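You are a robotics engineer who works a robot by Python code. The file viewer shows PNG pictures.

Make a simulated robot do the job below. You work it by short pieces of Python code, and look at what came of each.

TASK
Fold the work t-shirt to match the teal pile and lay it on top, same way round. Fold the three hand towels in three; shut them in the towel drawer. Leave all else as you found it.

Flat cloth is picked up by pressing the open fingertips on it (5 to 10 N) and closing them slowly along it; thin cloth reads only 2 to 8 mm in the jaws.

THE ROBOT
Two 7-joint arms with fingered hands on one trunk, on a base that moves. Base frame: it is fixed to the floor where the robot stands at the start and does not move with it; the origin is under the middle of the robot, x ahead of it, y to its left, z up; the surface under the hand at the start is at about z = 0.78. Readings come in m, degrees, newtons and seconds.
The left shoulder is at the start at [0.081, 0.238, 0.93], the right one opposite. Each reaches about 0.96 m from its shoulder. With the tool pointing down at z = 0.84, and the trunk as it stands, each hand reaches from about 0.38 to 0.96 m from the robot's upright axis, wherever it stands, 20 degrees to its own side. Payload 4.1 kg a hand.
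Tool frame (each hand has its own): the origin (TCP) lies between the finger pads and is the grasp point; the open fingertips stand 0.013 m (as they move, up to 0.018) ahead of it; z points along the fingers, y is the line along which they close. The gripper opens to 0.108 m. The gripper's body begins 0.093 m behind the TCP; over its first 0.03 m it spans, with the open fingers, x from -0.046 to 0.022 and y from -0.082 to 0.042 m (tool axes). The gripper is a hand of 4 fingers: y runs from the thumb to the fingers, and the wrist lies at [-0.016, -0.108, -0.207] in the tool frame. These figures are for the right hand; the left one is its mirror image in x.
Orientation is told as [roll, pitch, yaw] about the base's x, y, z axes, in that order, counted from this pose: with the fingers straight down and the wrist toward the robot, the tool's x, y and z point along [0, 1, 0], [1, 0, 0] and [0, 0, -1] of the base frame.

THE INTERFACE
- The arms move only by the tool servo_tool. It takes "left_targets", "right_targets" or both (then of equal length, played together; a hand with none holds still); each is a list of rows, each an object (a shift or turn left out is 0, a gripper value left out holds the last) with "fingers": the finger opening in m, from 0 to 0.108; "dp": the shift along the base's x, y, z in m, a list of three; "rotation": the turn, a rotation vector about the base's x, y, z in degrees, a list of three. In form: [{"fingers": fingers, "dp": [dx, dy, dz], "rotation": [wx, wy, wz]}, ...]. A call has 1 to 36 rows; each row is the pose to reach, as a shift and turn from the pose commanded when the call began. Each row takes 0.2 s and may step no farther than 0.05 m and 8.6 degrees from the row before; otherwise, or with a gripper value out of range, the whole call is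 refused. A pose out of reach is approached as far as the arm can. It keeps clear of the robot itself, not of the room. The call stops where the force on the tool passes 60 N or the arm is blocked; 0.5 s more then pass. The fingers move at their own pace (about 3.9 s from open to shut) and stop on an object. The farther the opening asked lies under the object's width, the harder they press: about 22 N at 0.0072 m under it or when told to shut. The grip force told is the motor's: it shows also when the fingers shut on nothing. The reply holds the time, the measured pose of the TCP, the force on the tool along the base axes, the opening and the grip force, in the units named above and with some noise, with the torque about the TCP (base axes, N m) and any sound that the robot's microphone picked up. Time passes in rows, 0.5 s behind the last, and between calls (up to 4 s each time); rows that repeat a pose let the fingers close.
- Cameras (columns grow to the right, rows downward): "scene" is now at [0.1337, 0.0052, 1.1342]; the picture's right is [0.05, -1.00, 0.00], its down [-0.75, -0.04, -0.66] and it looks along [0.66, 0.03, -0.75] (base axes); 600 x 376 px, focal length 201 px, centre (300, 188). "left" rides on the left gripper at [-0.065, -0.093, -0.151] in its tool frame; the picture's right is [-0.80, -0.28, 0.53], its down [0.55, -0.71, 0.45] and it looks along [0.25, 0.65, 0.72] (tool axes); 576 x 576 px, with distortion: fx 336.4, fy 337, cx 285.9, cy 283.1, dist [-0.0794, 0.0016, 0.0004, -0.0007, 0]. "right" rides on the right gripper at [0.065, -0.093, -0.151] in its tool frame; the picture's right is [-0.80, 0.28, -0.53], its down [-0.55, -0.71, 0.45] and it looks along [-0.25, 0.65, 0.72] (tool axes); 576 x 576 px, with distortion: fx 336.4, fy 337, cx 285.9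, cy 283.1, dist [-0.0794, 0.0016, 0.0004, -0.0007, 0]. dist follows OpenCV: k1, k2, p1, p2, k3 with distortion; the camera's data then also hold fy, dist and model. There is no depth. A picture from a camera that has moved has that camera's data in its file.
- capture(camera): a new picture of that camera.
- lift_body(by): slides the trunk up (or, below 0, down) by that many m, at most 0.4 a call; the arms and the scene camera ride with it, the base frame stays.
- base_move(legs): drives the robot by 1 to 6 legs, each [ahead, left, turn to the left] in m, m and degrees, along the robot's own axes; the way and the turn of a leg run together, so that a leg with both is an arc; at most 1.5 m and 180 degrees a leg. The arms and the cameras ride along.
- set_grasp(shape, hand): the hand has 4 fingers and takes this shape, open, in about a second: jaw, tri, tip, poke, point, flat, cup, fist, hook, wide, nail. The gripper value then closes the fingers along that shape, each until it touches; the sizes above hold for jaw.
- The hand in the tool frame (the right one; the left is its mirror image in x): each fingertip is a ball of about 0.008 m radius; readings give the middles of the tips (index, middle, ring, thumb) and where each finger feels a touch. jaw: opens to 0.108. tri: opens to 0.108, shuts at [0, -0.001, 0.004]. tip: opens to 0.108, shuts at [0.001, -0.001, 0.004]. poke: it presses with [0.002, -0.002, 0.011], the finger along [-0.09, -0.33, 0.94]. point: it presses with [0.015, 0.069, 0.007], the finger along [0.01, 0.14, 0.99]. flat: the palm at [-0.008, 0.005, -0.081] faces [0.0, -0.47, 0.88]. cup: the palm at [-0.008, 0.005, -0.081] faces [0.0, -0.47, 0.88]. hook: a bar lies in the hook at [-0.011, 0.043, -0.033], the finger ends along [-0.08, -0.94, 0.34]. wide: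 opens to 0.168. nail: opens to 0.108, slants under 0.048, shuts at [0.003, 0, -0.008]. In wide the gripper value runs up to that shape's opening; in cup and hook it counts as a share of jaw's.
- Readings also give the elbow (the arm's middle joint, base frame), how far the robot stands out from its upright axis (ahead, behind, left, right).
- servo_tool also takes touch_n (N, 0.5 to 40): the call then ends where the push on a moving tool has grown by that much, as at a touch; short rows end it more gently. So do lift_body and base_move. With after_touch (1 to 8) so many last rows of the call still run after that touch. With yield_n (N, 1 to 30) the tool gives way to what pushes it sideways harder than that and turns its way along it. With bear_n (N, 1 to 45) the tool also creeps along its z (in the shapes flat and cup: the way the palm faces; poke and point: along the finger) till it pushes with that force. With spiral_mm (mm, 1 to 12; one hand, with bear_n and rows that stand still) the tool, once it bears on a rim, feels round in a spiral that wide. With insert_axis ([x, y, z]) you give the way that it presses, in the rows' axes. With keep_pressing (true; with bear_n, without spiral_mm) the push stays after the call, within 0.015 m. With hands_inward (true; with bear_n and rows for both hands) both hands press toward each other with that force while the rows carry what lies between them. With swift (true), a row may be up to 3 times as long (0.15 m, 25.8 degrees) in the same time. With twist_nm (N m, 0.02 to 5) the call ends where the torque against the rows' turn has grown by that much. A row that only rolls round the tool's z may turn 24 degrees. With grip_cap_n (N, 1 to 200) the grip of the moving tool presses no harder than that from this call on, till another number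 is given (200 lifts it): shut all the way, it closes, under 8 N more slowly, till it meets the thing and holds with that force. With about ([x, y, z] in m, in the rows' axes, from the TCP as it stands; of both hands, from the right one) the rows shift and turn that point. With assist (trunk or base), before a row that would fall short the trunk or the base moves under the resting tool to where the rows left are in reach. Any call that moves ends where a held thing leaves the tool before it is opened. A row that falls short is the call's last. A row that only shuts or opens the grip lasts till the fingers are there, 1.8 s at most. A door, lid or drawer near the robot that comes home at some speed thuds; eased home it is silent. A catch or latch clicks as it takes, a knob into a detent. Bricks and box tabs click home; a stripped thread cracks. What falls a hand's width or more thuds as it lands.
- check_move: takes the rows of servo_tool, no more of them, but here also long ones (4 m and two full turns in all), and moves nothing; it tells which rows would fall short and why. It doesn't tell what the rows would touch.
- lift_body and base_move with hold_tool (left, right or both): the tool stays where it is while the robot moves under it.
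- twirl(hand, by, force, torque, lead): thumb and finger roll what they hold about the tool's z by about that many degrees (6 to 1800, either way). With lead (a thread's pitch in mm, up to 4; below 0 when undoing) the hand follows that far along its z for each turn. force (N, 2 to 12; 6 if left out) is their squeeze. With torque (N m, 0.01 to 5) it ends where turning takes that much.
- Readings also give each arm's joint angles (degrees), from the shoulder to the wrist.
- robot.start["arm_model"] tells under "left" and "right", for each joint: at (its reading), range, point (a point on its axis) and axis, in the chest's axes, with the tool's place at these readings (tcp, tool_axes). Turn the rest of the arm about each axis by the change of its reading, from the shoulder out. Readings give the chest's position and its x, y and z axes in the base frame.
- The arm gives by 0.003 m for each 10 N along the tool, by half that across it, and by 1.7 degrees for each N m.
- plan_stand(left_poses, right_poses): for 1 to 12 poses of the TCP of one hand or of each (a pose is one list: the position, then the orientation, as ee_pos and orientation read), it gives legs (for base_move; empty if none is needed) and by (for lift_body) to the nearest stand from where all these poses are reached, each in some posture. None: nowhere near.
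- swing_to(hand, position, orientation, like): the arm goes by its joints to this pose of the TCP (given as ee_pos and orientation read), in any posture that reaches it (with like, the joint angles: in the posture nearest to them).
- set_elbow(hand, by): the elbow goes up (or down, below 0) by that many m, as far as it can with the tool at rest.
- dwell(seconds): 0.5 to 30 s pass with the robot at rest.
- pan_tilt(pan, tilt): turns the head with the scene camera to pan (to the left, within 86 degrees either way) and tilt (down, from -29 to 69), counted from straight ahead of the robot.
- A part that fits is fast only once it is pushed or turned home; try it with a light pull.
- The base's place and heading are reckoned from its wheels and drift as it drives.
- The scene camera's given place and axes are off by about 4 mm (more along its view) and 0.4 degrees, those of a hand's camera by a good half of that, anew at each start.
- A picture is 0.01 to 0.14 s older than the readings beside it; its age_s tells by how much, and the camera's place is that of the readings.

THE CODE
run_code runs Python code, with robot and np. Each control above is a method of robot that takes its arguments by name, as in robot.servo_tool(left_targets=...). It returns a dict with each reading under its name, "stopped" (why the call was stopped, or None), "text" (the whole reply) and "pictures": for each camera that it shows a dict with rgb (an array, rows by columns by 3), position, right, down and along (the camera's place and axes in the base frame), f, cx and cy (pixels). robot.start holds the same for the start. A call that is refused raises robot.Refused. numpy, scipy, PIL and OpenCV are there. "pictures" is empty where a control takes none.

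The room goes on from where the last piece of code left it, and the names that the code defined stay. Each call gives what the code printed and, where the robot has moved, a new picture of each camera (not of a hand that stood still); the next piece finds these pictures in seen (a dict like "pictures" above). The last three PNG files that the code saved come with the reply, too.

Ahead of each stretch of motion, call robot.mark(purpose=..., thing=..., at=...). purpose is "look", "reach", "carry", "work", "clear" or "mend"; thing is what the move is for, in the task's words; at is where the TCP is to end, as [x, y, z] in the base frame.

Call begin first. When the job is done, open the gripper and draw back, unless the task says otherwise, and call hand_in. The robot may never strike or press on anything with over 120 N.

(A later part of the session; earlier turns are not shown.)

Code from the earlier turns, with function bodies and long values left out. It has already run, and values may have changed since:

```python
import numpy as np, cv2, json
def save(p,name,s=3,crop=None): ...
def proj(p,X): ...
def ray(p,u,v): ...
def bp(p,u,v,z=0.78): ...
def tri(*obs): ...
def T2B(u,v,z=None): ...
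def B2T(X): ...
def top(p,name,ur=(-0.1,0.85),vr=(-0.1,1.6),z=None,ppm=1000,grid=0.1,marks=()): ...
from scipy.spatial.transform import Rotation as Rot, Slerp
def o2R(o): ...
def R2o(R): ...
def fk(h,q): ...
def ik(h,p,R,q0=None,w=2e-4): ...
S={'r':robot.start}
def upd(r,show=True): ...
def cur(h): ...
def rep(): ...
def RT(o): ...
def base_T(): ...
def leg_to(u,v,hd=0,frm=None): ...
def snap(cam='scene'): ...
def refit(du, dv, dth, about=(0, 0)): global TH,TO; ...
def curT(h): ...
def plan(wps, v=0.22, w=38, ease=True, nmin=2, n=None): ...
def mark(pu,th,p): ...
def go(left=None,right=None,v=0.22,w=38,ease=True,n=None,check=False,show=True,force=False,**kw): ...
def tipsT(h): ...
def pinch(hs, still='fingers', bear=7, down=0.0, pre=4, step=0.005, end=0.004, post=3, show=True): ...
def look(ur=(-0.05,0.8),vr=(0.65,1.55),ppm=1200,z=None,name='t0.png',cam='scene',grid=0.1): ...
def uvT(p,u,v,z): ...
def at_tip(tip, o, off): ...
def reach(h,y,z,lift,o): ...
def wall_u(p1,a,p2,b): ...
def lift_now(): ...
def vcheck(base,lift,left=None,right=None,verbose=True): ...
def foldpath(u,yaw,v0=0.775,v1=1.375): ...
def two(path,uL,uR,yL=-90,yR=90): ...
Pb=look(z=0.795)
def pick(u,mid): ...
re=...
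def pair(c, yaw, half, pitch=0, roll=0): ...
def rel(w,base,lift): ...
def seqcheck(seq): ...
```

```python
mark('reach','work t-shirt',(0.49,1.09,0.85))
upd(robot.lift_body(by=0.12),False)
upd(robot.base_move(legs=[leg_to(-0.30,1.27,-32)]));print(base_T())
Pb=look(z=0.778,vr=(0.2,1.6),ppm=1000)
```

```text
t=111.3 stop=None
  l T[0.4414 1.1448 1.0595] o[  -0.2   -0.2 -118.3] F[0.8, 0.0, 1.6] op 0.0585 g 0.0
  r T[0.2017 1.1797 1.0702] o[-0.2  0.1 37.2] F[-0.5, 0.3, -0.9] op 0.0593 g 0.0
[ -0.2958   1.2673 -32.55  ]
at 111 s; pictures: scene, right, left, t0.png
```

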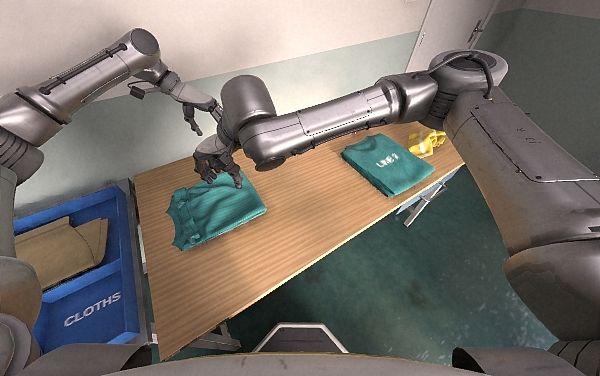

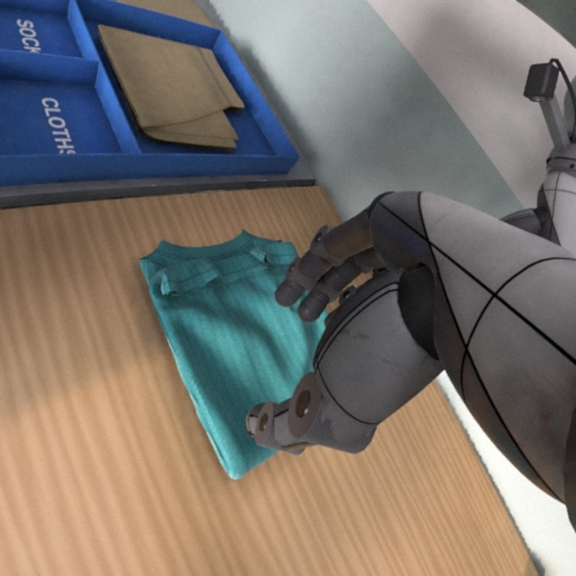

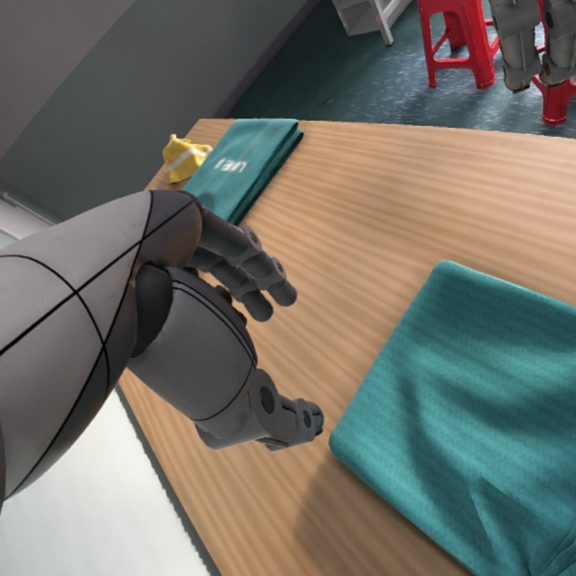

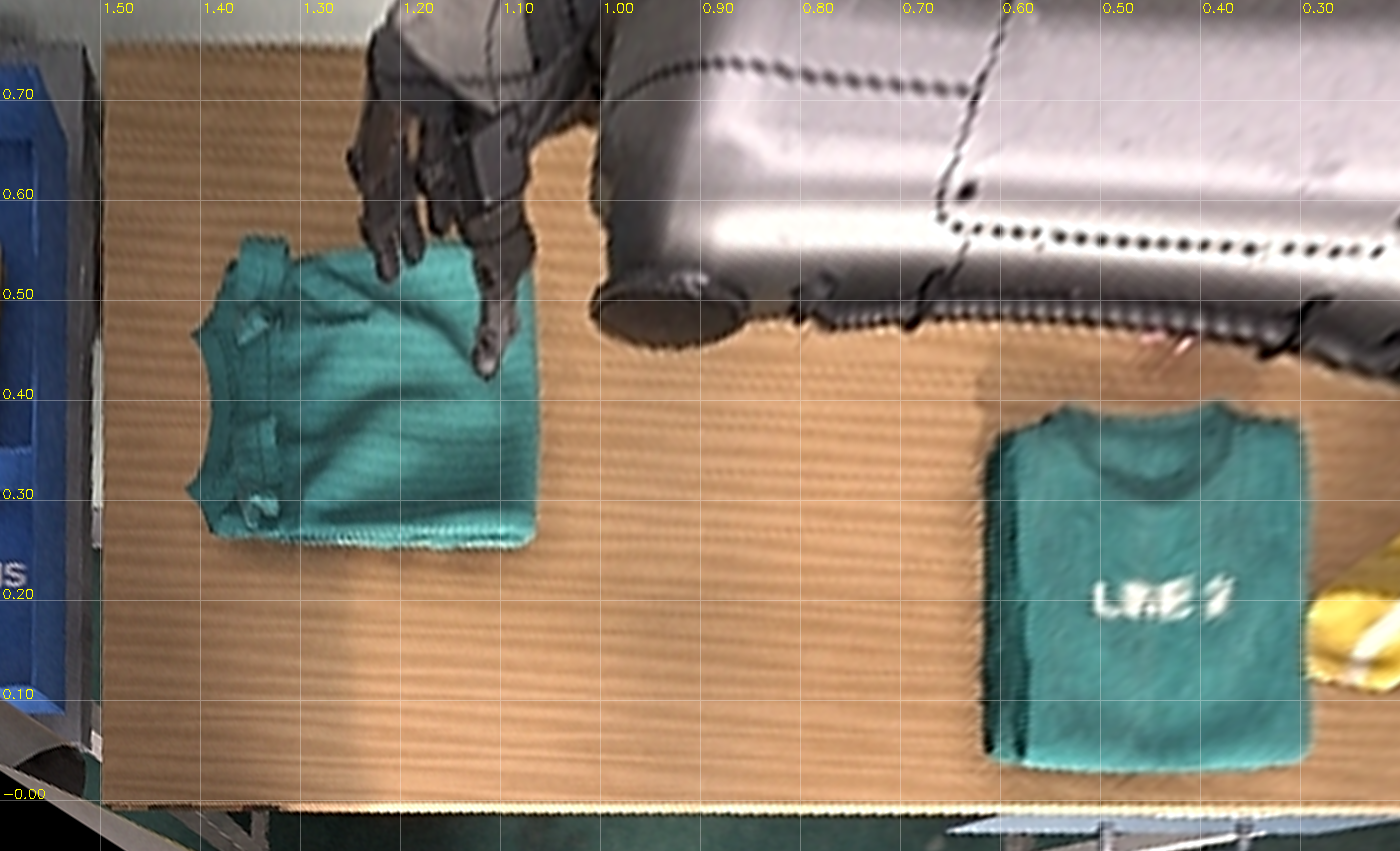

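```python
Lb=snap('left');Rb=snap('right')
print([B2T(bp(Lb,*uv,0.0))[:2] for uv in ((431,88),(487,90),(553,122),(388,45))])
print(tri((Lb,444,260),(Rb,235,479)));print(B2T(tri((Lb,444,260),(Rb,235,479))[0]))
top(Lb,'t0.png',ur=(0.2,0.6),vr=(1.0,1.45),ppm=2000,grid=0.05,z=0.79)
top(Rb,'t1.png',ur=(0.2,0.6),vr=(1.0,1.45),ppm=2000,grid=0.05,z=0.79)
```

```text
[array([-1.0691,  0.1482]), array([-1.0528,  0.4638]), array([-0.869 ,  0.8242]), array([-1.5149, -0.4103])]
(array([0.4765, 0.8463, 0.8109]), [0.0013008195207155314, 0.0013008195207156303])
[0.2496 1.0783 0.8109]
at 111 s; pictures: t0.png, t1.png
```

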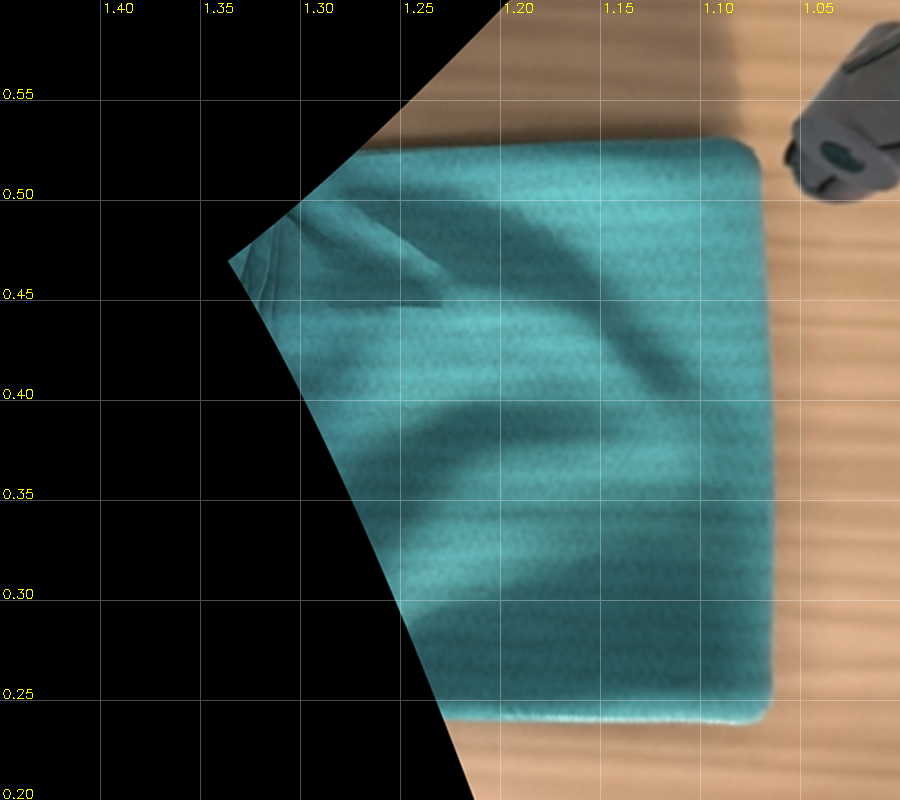

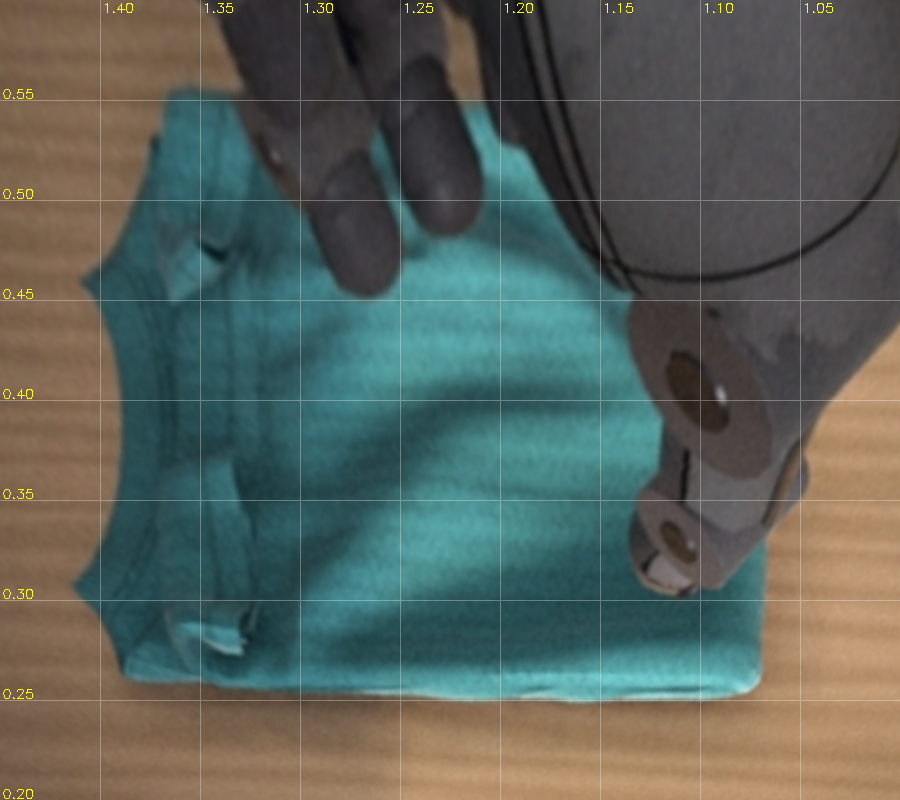

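```python
a,b=pair((0.388,1.086,0.835),-90,0.105,6)
Lw=[((0.50,1.10,0.97),(0,0,-95),0.05),((0.495,1.088,0.90),(0,4,-90),0.045),(a[0],a[1],0.045)]
Rw=[((0.24,1.09,0.98),(0,0,-30),0.05),((0.275,1.086,0.90),(0,4,-78),0.045),(b[0],b[1],0.045)]
mark('reach','work t-shirt',a[0]);go(Lw,Rw,v=0.18)
print(tipsT('left'));print(tipsT('right'));print(B2T(S['r']['left_elbow']),B2T(S['r']['right_elbow']))
top(snap('left'),'t0.png',ur=(0.2,0.6),vr=(0.95,1.25),ppm=2000,grid=0.05,z=0.80,marks=np.r_[tipsT('left'),tipsT('right')])
top(snap('right'),'t1.png',ur=(0.2,0.6),vr=(0.95,1.25),ppm=2000,grid=0.05,z=0.80,marks=np.r_[tipsT('left'),tipsT('right')])
```

```text
t=115.8 stop=None
  l T[0.4925 1.0882 0.8351] o[  0.    5.8 -90. ] F[-1.0, 0.6, -0.2] op 0.0460 g 0.1
  r T[0.2827 1.0889 0.8355] o[ -0.3   5.9 -89.7] F[0.8, 0.5, 1.8] op 0.0458 g 0.0
  left joints allow a turn about the tool's z of: [20.0, -20.0]
  right joints allow a turn about the tool's z of: [20.0, -200.0]
[[0.4834 1.0592 0.8277]
 [0.5028 1.0587 0.8285]
 [0.5211 1.0569 0.832 ]
 [0.4951 1.1201 0.8356]]
[[0.2915 1.0591 0.8286]
 [0.2727 1.0589 0.8283]
 [0.2564 1.0582 0.8321]
 [0.2794 1.1199 0.8355]]
[0.271 1.415 1.139] [0.0157 0.9568 1.153 ]
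at 116 s; pictures: scene, right, left, t0.png, t1.png
```

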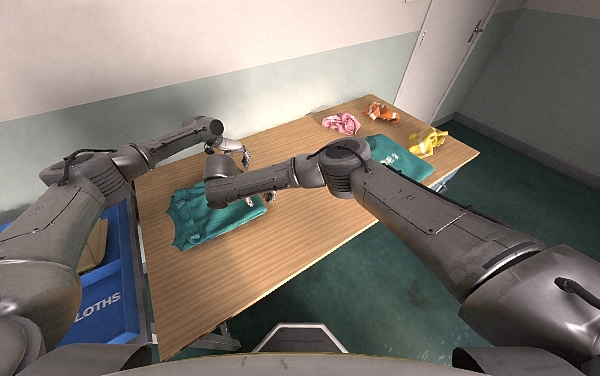

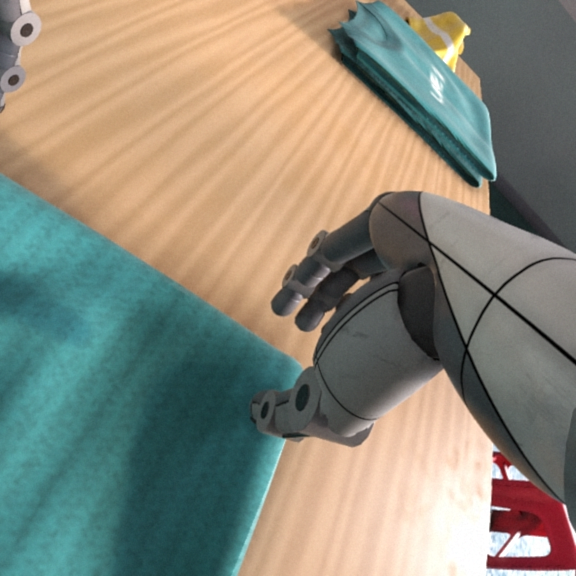

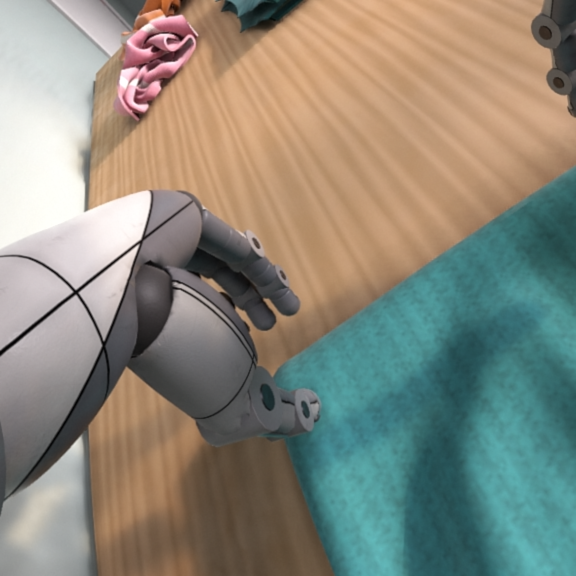

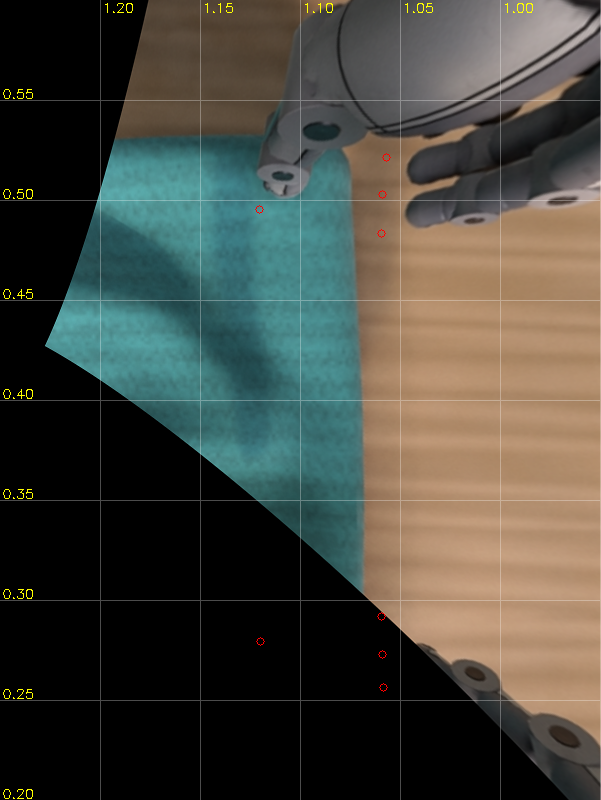

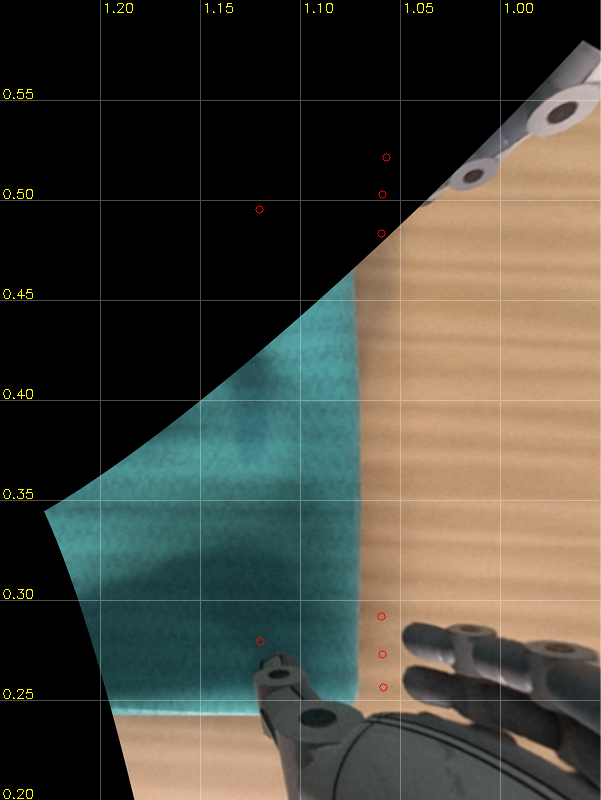

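```python
mark('carry','work t-shirt',(0.035,0.575,0.835))
go([((0.496,1.090,0.80),(0,6,-90))],[((0.279,1.088,0.80),(0,6,-90))],v=0.06,show=False)
pinch(['left','right'],still=None,pre=4,bear=6)
print(tipsT('left'));print(tipsT('right'))
Pb=snap();save(Pb,'s0.png',6,(150,120,330,270))
```

```text
t=121.9 stop=None
  l T[0.4962 1.0904 0.7976] o[  0.2   6.2 -90. ] F[-0.5, 1.6, 6.7] op 0.0099 g 21.6
  r T[0.2789 1.0885 0.7975] o[  0.3   6.1 -90. ] F[0.0, 2.2, 6.7] op 0.0135 g 21.6
  left joints allow a turn about the tool's z of: [10.0, -20.0]
  right joints allow a turn about the tool's z of: [20.0, -190.0]
[[0.4881 1.0789 0.7921]
 [0.5049 1.0795 0.7923]
 [0.5241 1.0817 0.7959]
 [0.4951 1.0981 0.7975]]
[[0.2882 1.0761 0.7926]
 [0.2683 1.0752 0.7927]
 [0.2509 1.0774 0.7951]
 [0.2796 1.0959 0.7977]]
at 122 s; pictures: scene, right, left, s0.png
```

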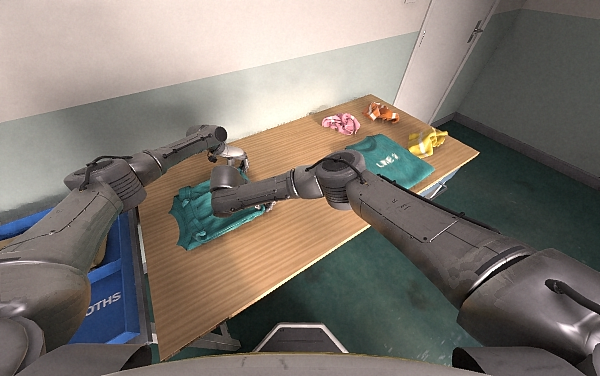

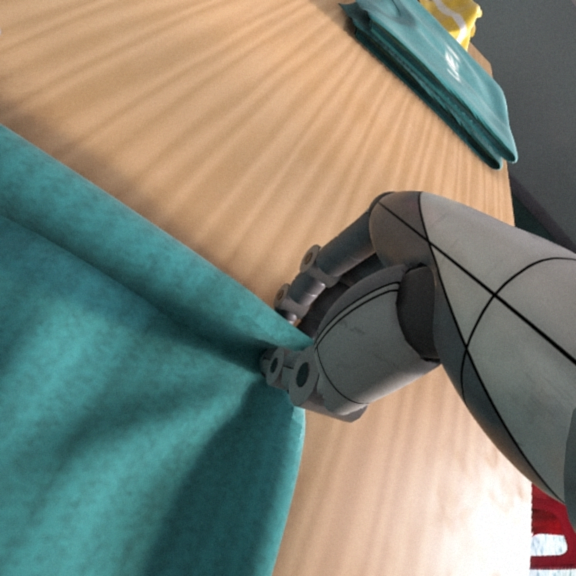

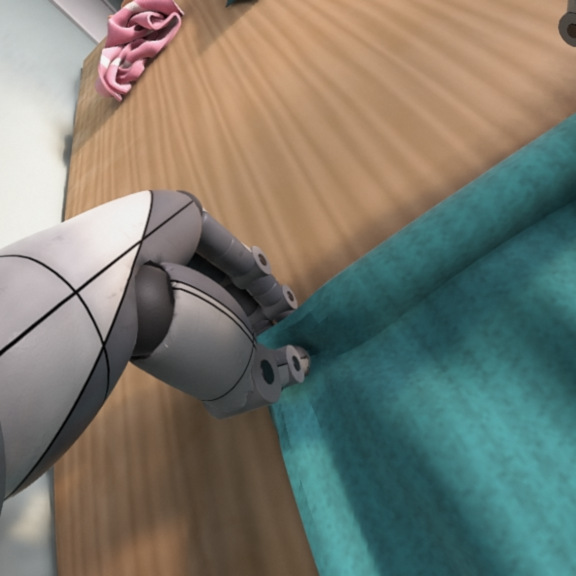

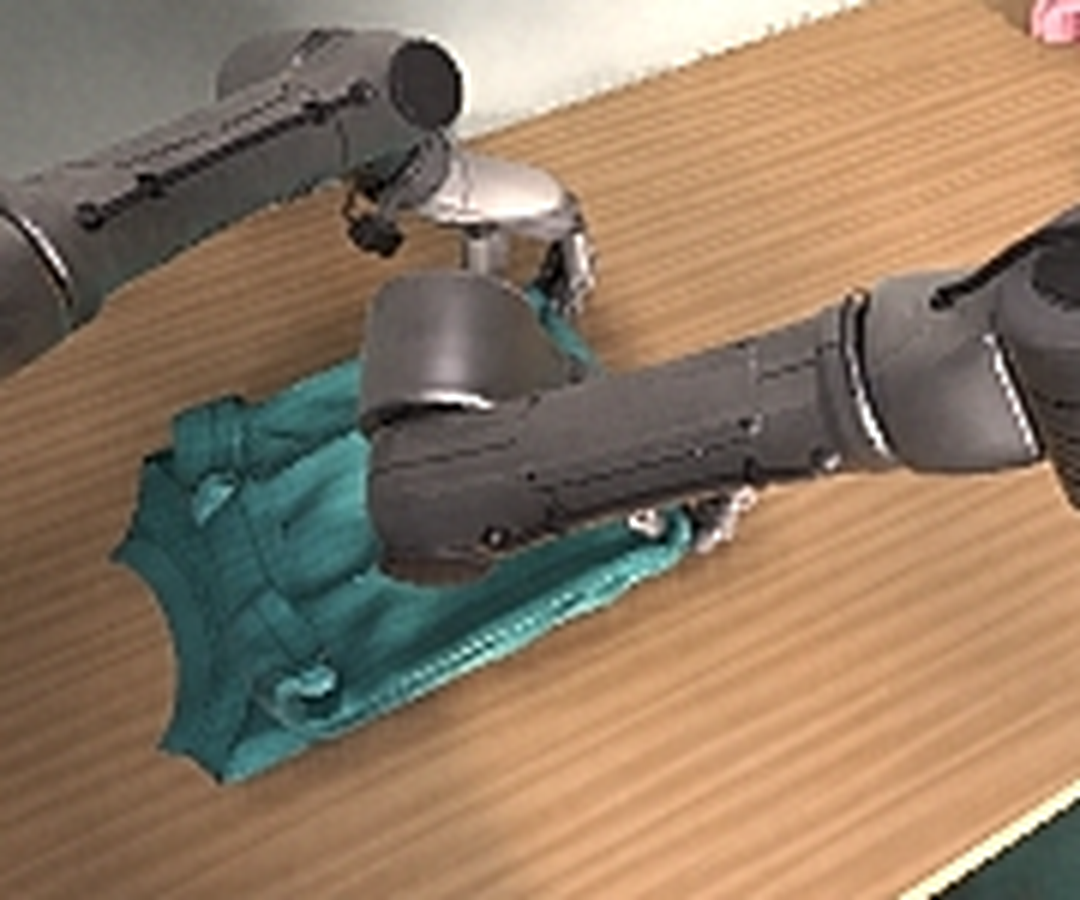

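```python
def pgo(ws,half,f=None,**kw):
    Lw=[];Rw=[]
    for w in ws:
        a,b=pair(w[0],w[1],half,w[2]);Lw.append((a[0],a[1],f));Rw.append((b[0],b[1],f))
    return go(Lw,Rw,**kw)
HF=0.109
pgo([((0.3875,1.095,0.83),-90,5),((0.3875,1.125,0.92),-90,0),((0.3875,1.14,1.02),-87,-10)],HF,v=0.12)
upd(robot.lift_body(by=0.175))
Pb=snap();save(Pb,'s0.png',4,(100,60,450,330))
```

```text
Traceback (most recent call last):
  File "code45", line 7, in <module>
    pgo([((0.3875,1.095,0.83),-90,5),((0.3875,1.125,0.92),-90,0),((0.3875,1.14,1.02),-87,-10)],HF,v=0.12)
    ~~~^^^^^^^^^^^^^^^^^^^^^^^^^^^^^^^^^^^^^^^^^^^^^^^^^^^^^^^^^^^^^^^^^^^^^^^^^^^^^^^^^^^^^^^^^^^^^^^^^^
  File "code45", line 5, in pgo
    return go(Lw,Rw,**kw)
  File "code10", line 8, in go
    if 'short' in txt and not force: raise RuntimeError(txt)
                                     ^^^^^^^^^^^^^^^^^^^^^^^
RuntimeError: right hand would fall short: row 11, 12 (row 11: the arm would meet the robot's body; short by 0.008 m and 1.0 degrees; no clear posture reaches the last pose from here; it does with the base 0.071 m ahead and 0.071 to the left; it does with the tool turned by [13.0, 7.0, 0.0] degrees about the base axes; with assist the robot looks for a place from which the rows are in reach)
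at 122 s; pictures: scene
```

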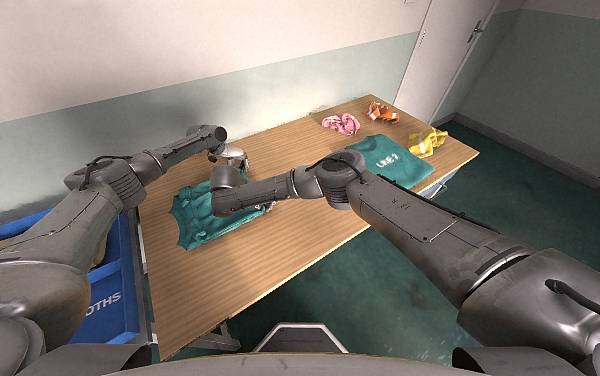

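```python
pgo([((0.3875,1.095,0.83),-90,5),((0.3875,1.115,0.92),-90,2),((0.3875,1.12,1.01),-87,-2)],HF,v=0.12)
upd(robot.lift_body(by=0.175))
Pb=snap();save(Pb,'s0.png',4,(100,60,450,330))
```

```text
t=124.6 stop=None
  l T[0.4964 1.1262 1.007 ] o[  0.   -1.8 -87.2] F[0.4, 1.6, -0.4] op 0.0070 g 21.7
  r T[0.2785 1.1143 1.0078] o[ -0.3  -1.7 -87.6] F[0.8, 0.1, -0.8] op 0.0087 g 22.1
  left joints allow a turn about the tool's z of: [50.0, -20.0]
  right joints allow a turn about the tool's z of: [10.0, -130.0]
t=127.7 stop=None
  l T[0.4973 1.1263 1.1804] o[ -0.1  -1.8 -87.2] F[-0.2, 0.0, 0.4] op 0.0070 g 21.8
  r T[0.2798 1.114  1.1819] o[ -0.3  -1.9 -87.3] F[0.0, -0.2, -1.6] op 0.0087 g 22.4
at 128 s; pictures: scene, right, left, s0.png
```

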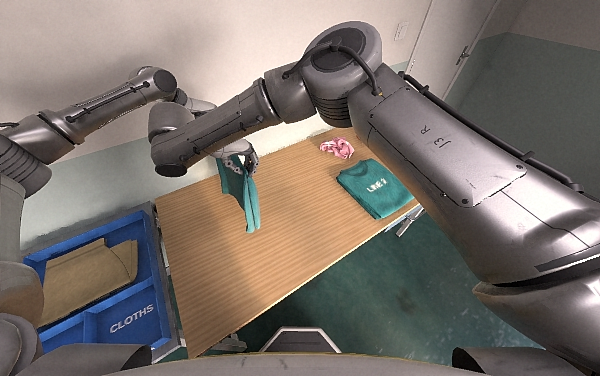

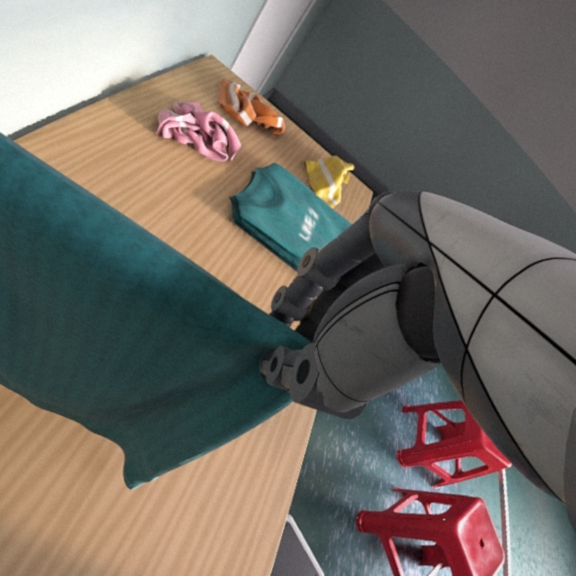

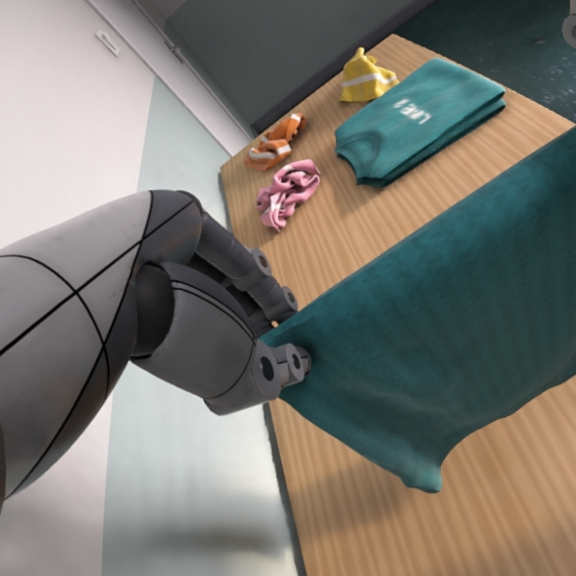

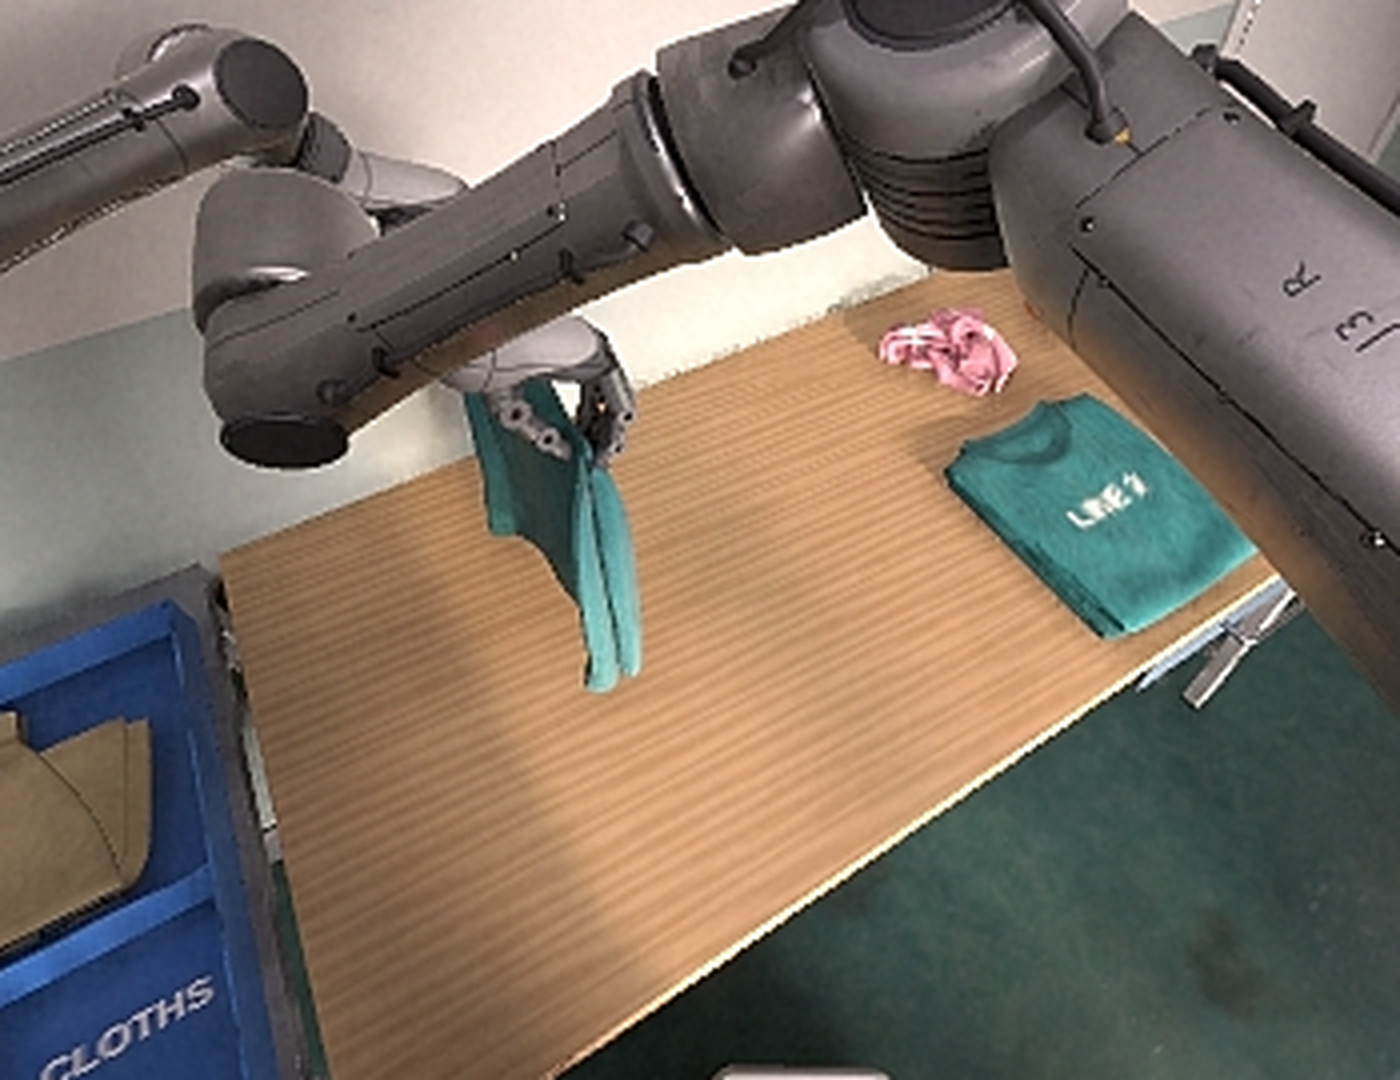

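```python
Rb=snap('right');print([B2T(bp(Rb,*uv,0.0))[:2] for uv in ((357,520),(397,457),(402,409),(392,489))])
b=base_T();hd=b[2];c=np.array([b[0]+0.77*np.cos(np.radians(hd)),b[1]+0.77*np.sin(np.radians(hd)),1.21])
print(c)
pgo([((0.385,1.07,1.19),-74,-8),((0.375,0.98,1.20),-55,-17),(tuple(c),hd,-25)],HF,v=0.14,w=25)
upd(robot.base_move(legs=[leg_to(-0.41,0.475,0)]));print(base_T())
Pb=look(z=0.81,ur=(-0.1,0.7),vr=(0.0,1.0),ppm=1200);save(Pb,'s0.png',4,(130,60,480,330))
```

```text
[array([-0.8481,  0.8342]), array([-1.0547,  0.4536]), array([-1.0588,  0.1655]), array([-1.0428,  0.6237])]
[0.3539 0.854  1.21  ]
t=133.8 stop=None
  l T[0.4105 0.9451 1.2119] o[ -0.2 -25.4 -32.2] F[1.4, 1.4, -1.9] op 0.0049 g 21.9
  r T[0.2949 0.7617 1.2113] o[  0.3 -25.  -32.6] F[-0.1, -0.8, 0.2] op 0.0084 g 22.4
  left joints allow a turn about the tool's z of: [240.0, -50.0]
  right joints allow a turn about the tool's z of: [100.0, -360.0]
t=138.8 stop=None
  l T[0.3652 0.6076 1.2116] o[  0.2 -25.3   0.6] F[-2.0, 1.5, 0.8] op 0.0036 g 22.0
  r T[0.3673 0.3906 1.2109] o[  0.3 -25.    0.3] F[0.4, -0.8, -0.2] op 0.0084 g 22.5
[-0.4089  0.4942  0.55  ]
at 139 s; pictures: scene, right, left, t0.png, s0.png
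```

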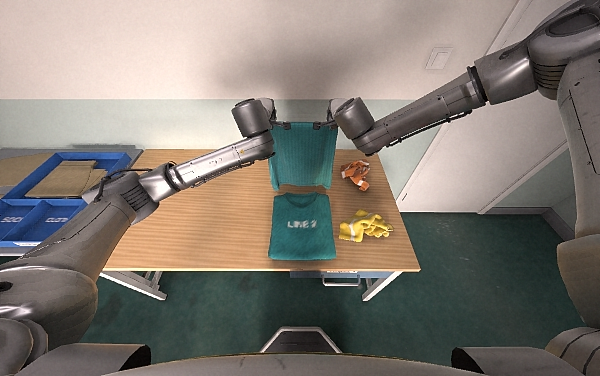

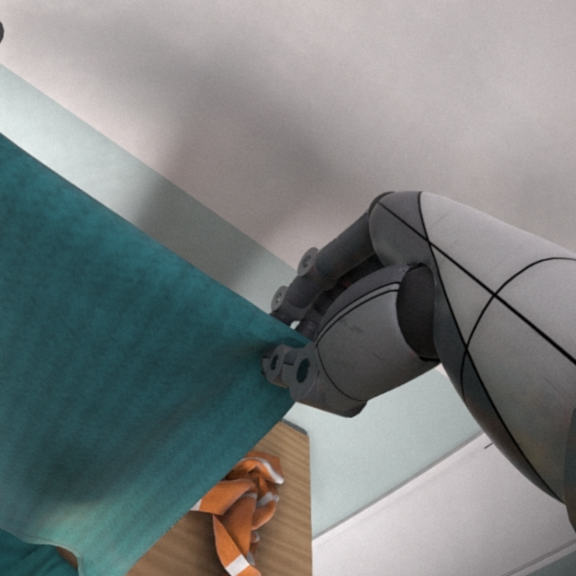

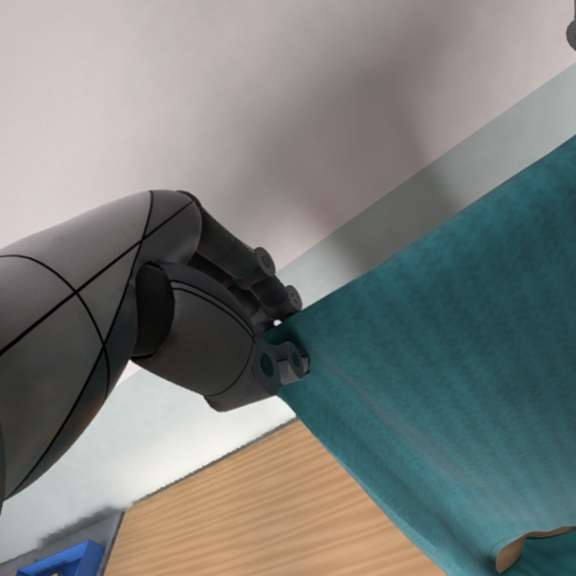

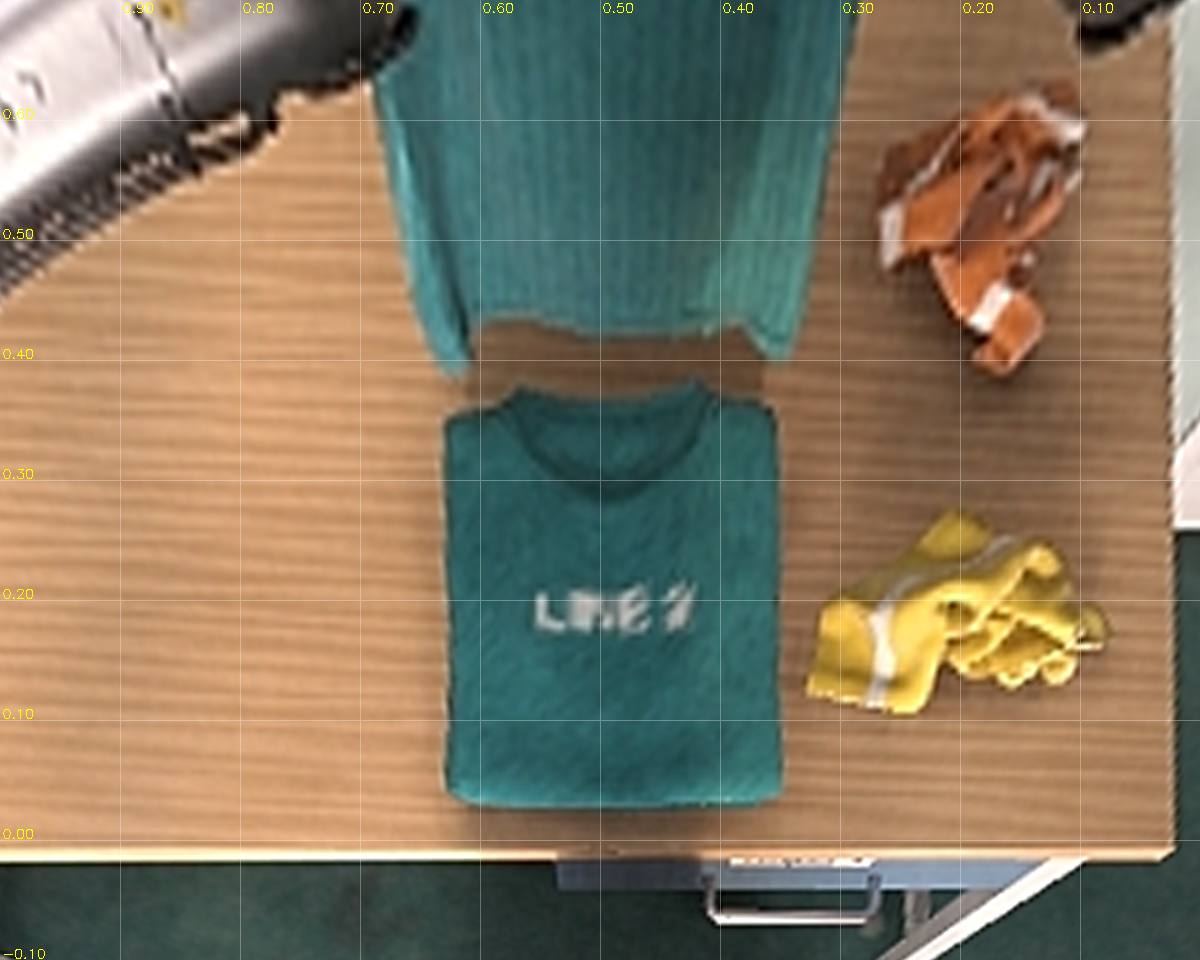

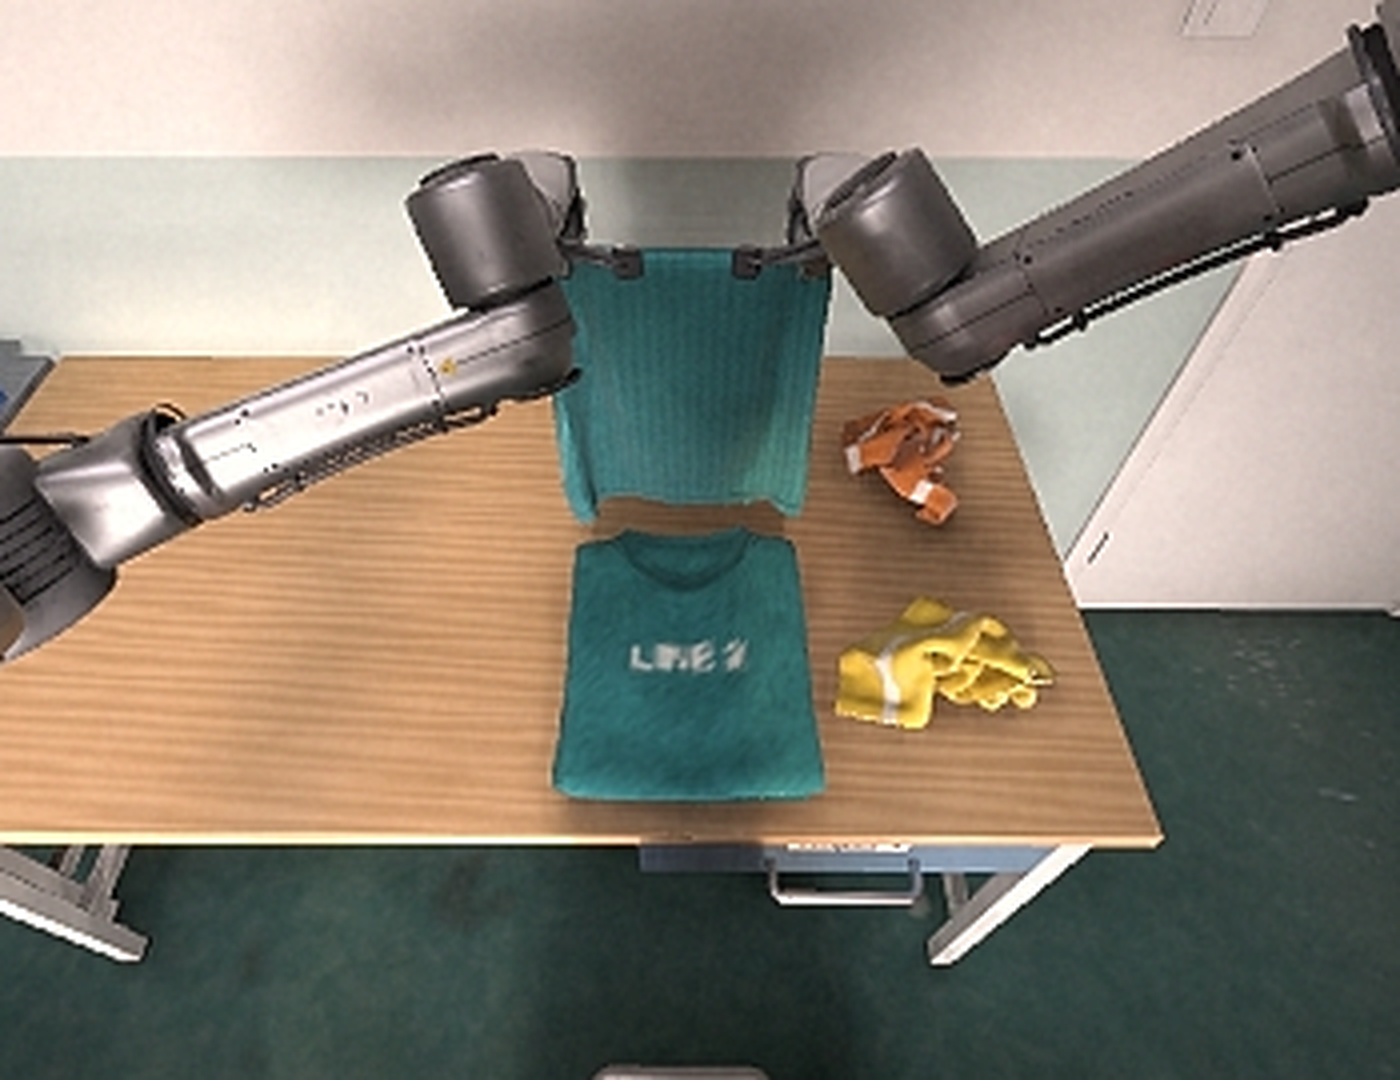

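```python
mark('carry','work t-shirt',(0.06,0.60,0.84))
V=0.492
pgo([((0.405,V,1.16),0,-25),((0.40,V,1.118),0,-25),((0.35,V,1.105),0,-25),((0.28,V,1.045),0,-28),((0.19,V,0.96),0,-33),((0.125,V,0.90),0,-38)],HF,v=0.10)
Pb=look(z=0.82,ur=(-0.1,0.7),vr=(0.0,1.0),ppm=1200);save(Pb,'s0.png',5,(180,120,420,300))
```

```text
t=145.4 stop=None
  l T[0.1248 0.6023 0.9   ] o[ -0.1 -37.9  -0.1] F[-1.7, 1.2, 1.0] op 0.0036 g 21.9
  r T[0.1248 0.3836 0.9003] o[  0.1 -37.9  -0.1] F[1.6, -1.8, 1.1] op 0.0078 g 21.9
  left joints allow a turn about the tool's z of: [150.0, -60.0]
  right joints allow a turn about the tool's z of: [130.0, -350.0]
at 145 s; pictures: scene, right, left, t0.png, s0.png
```

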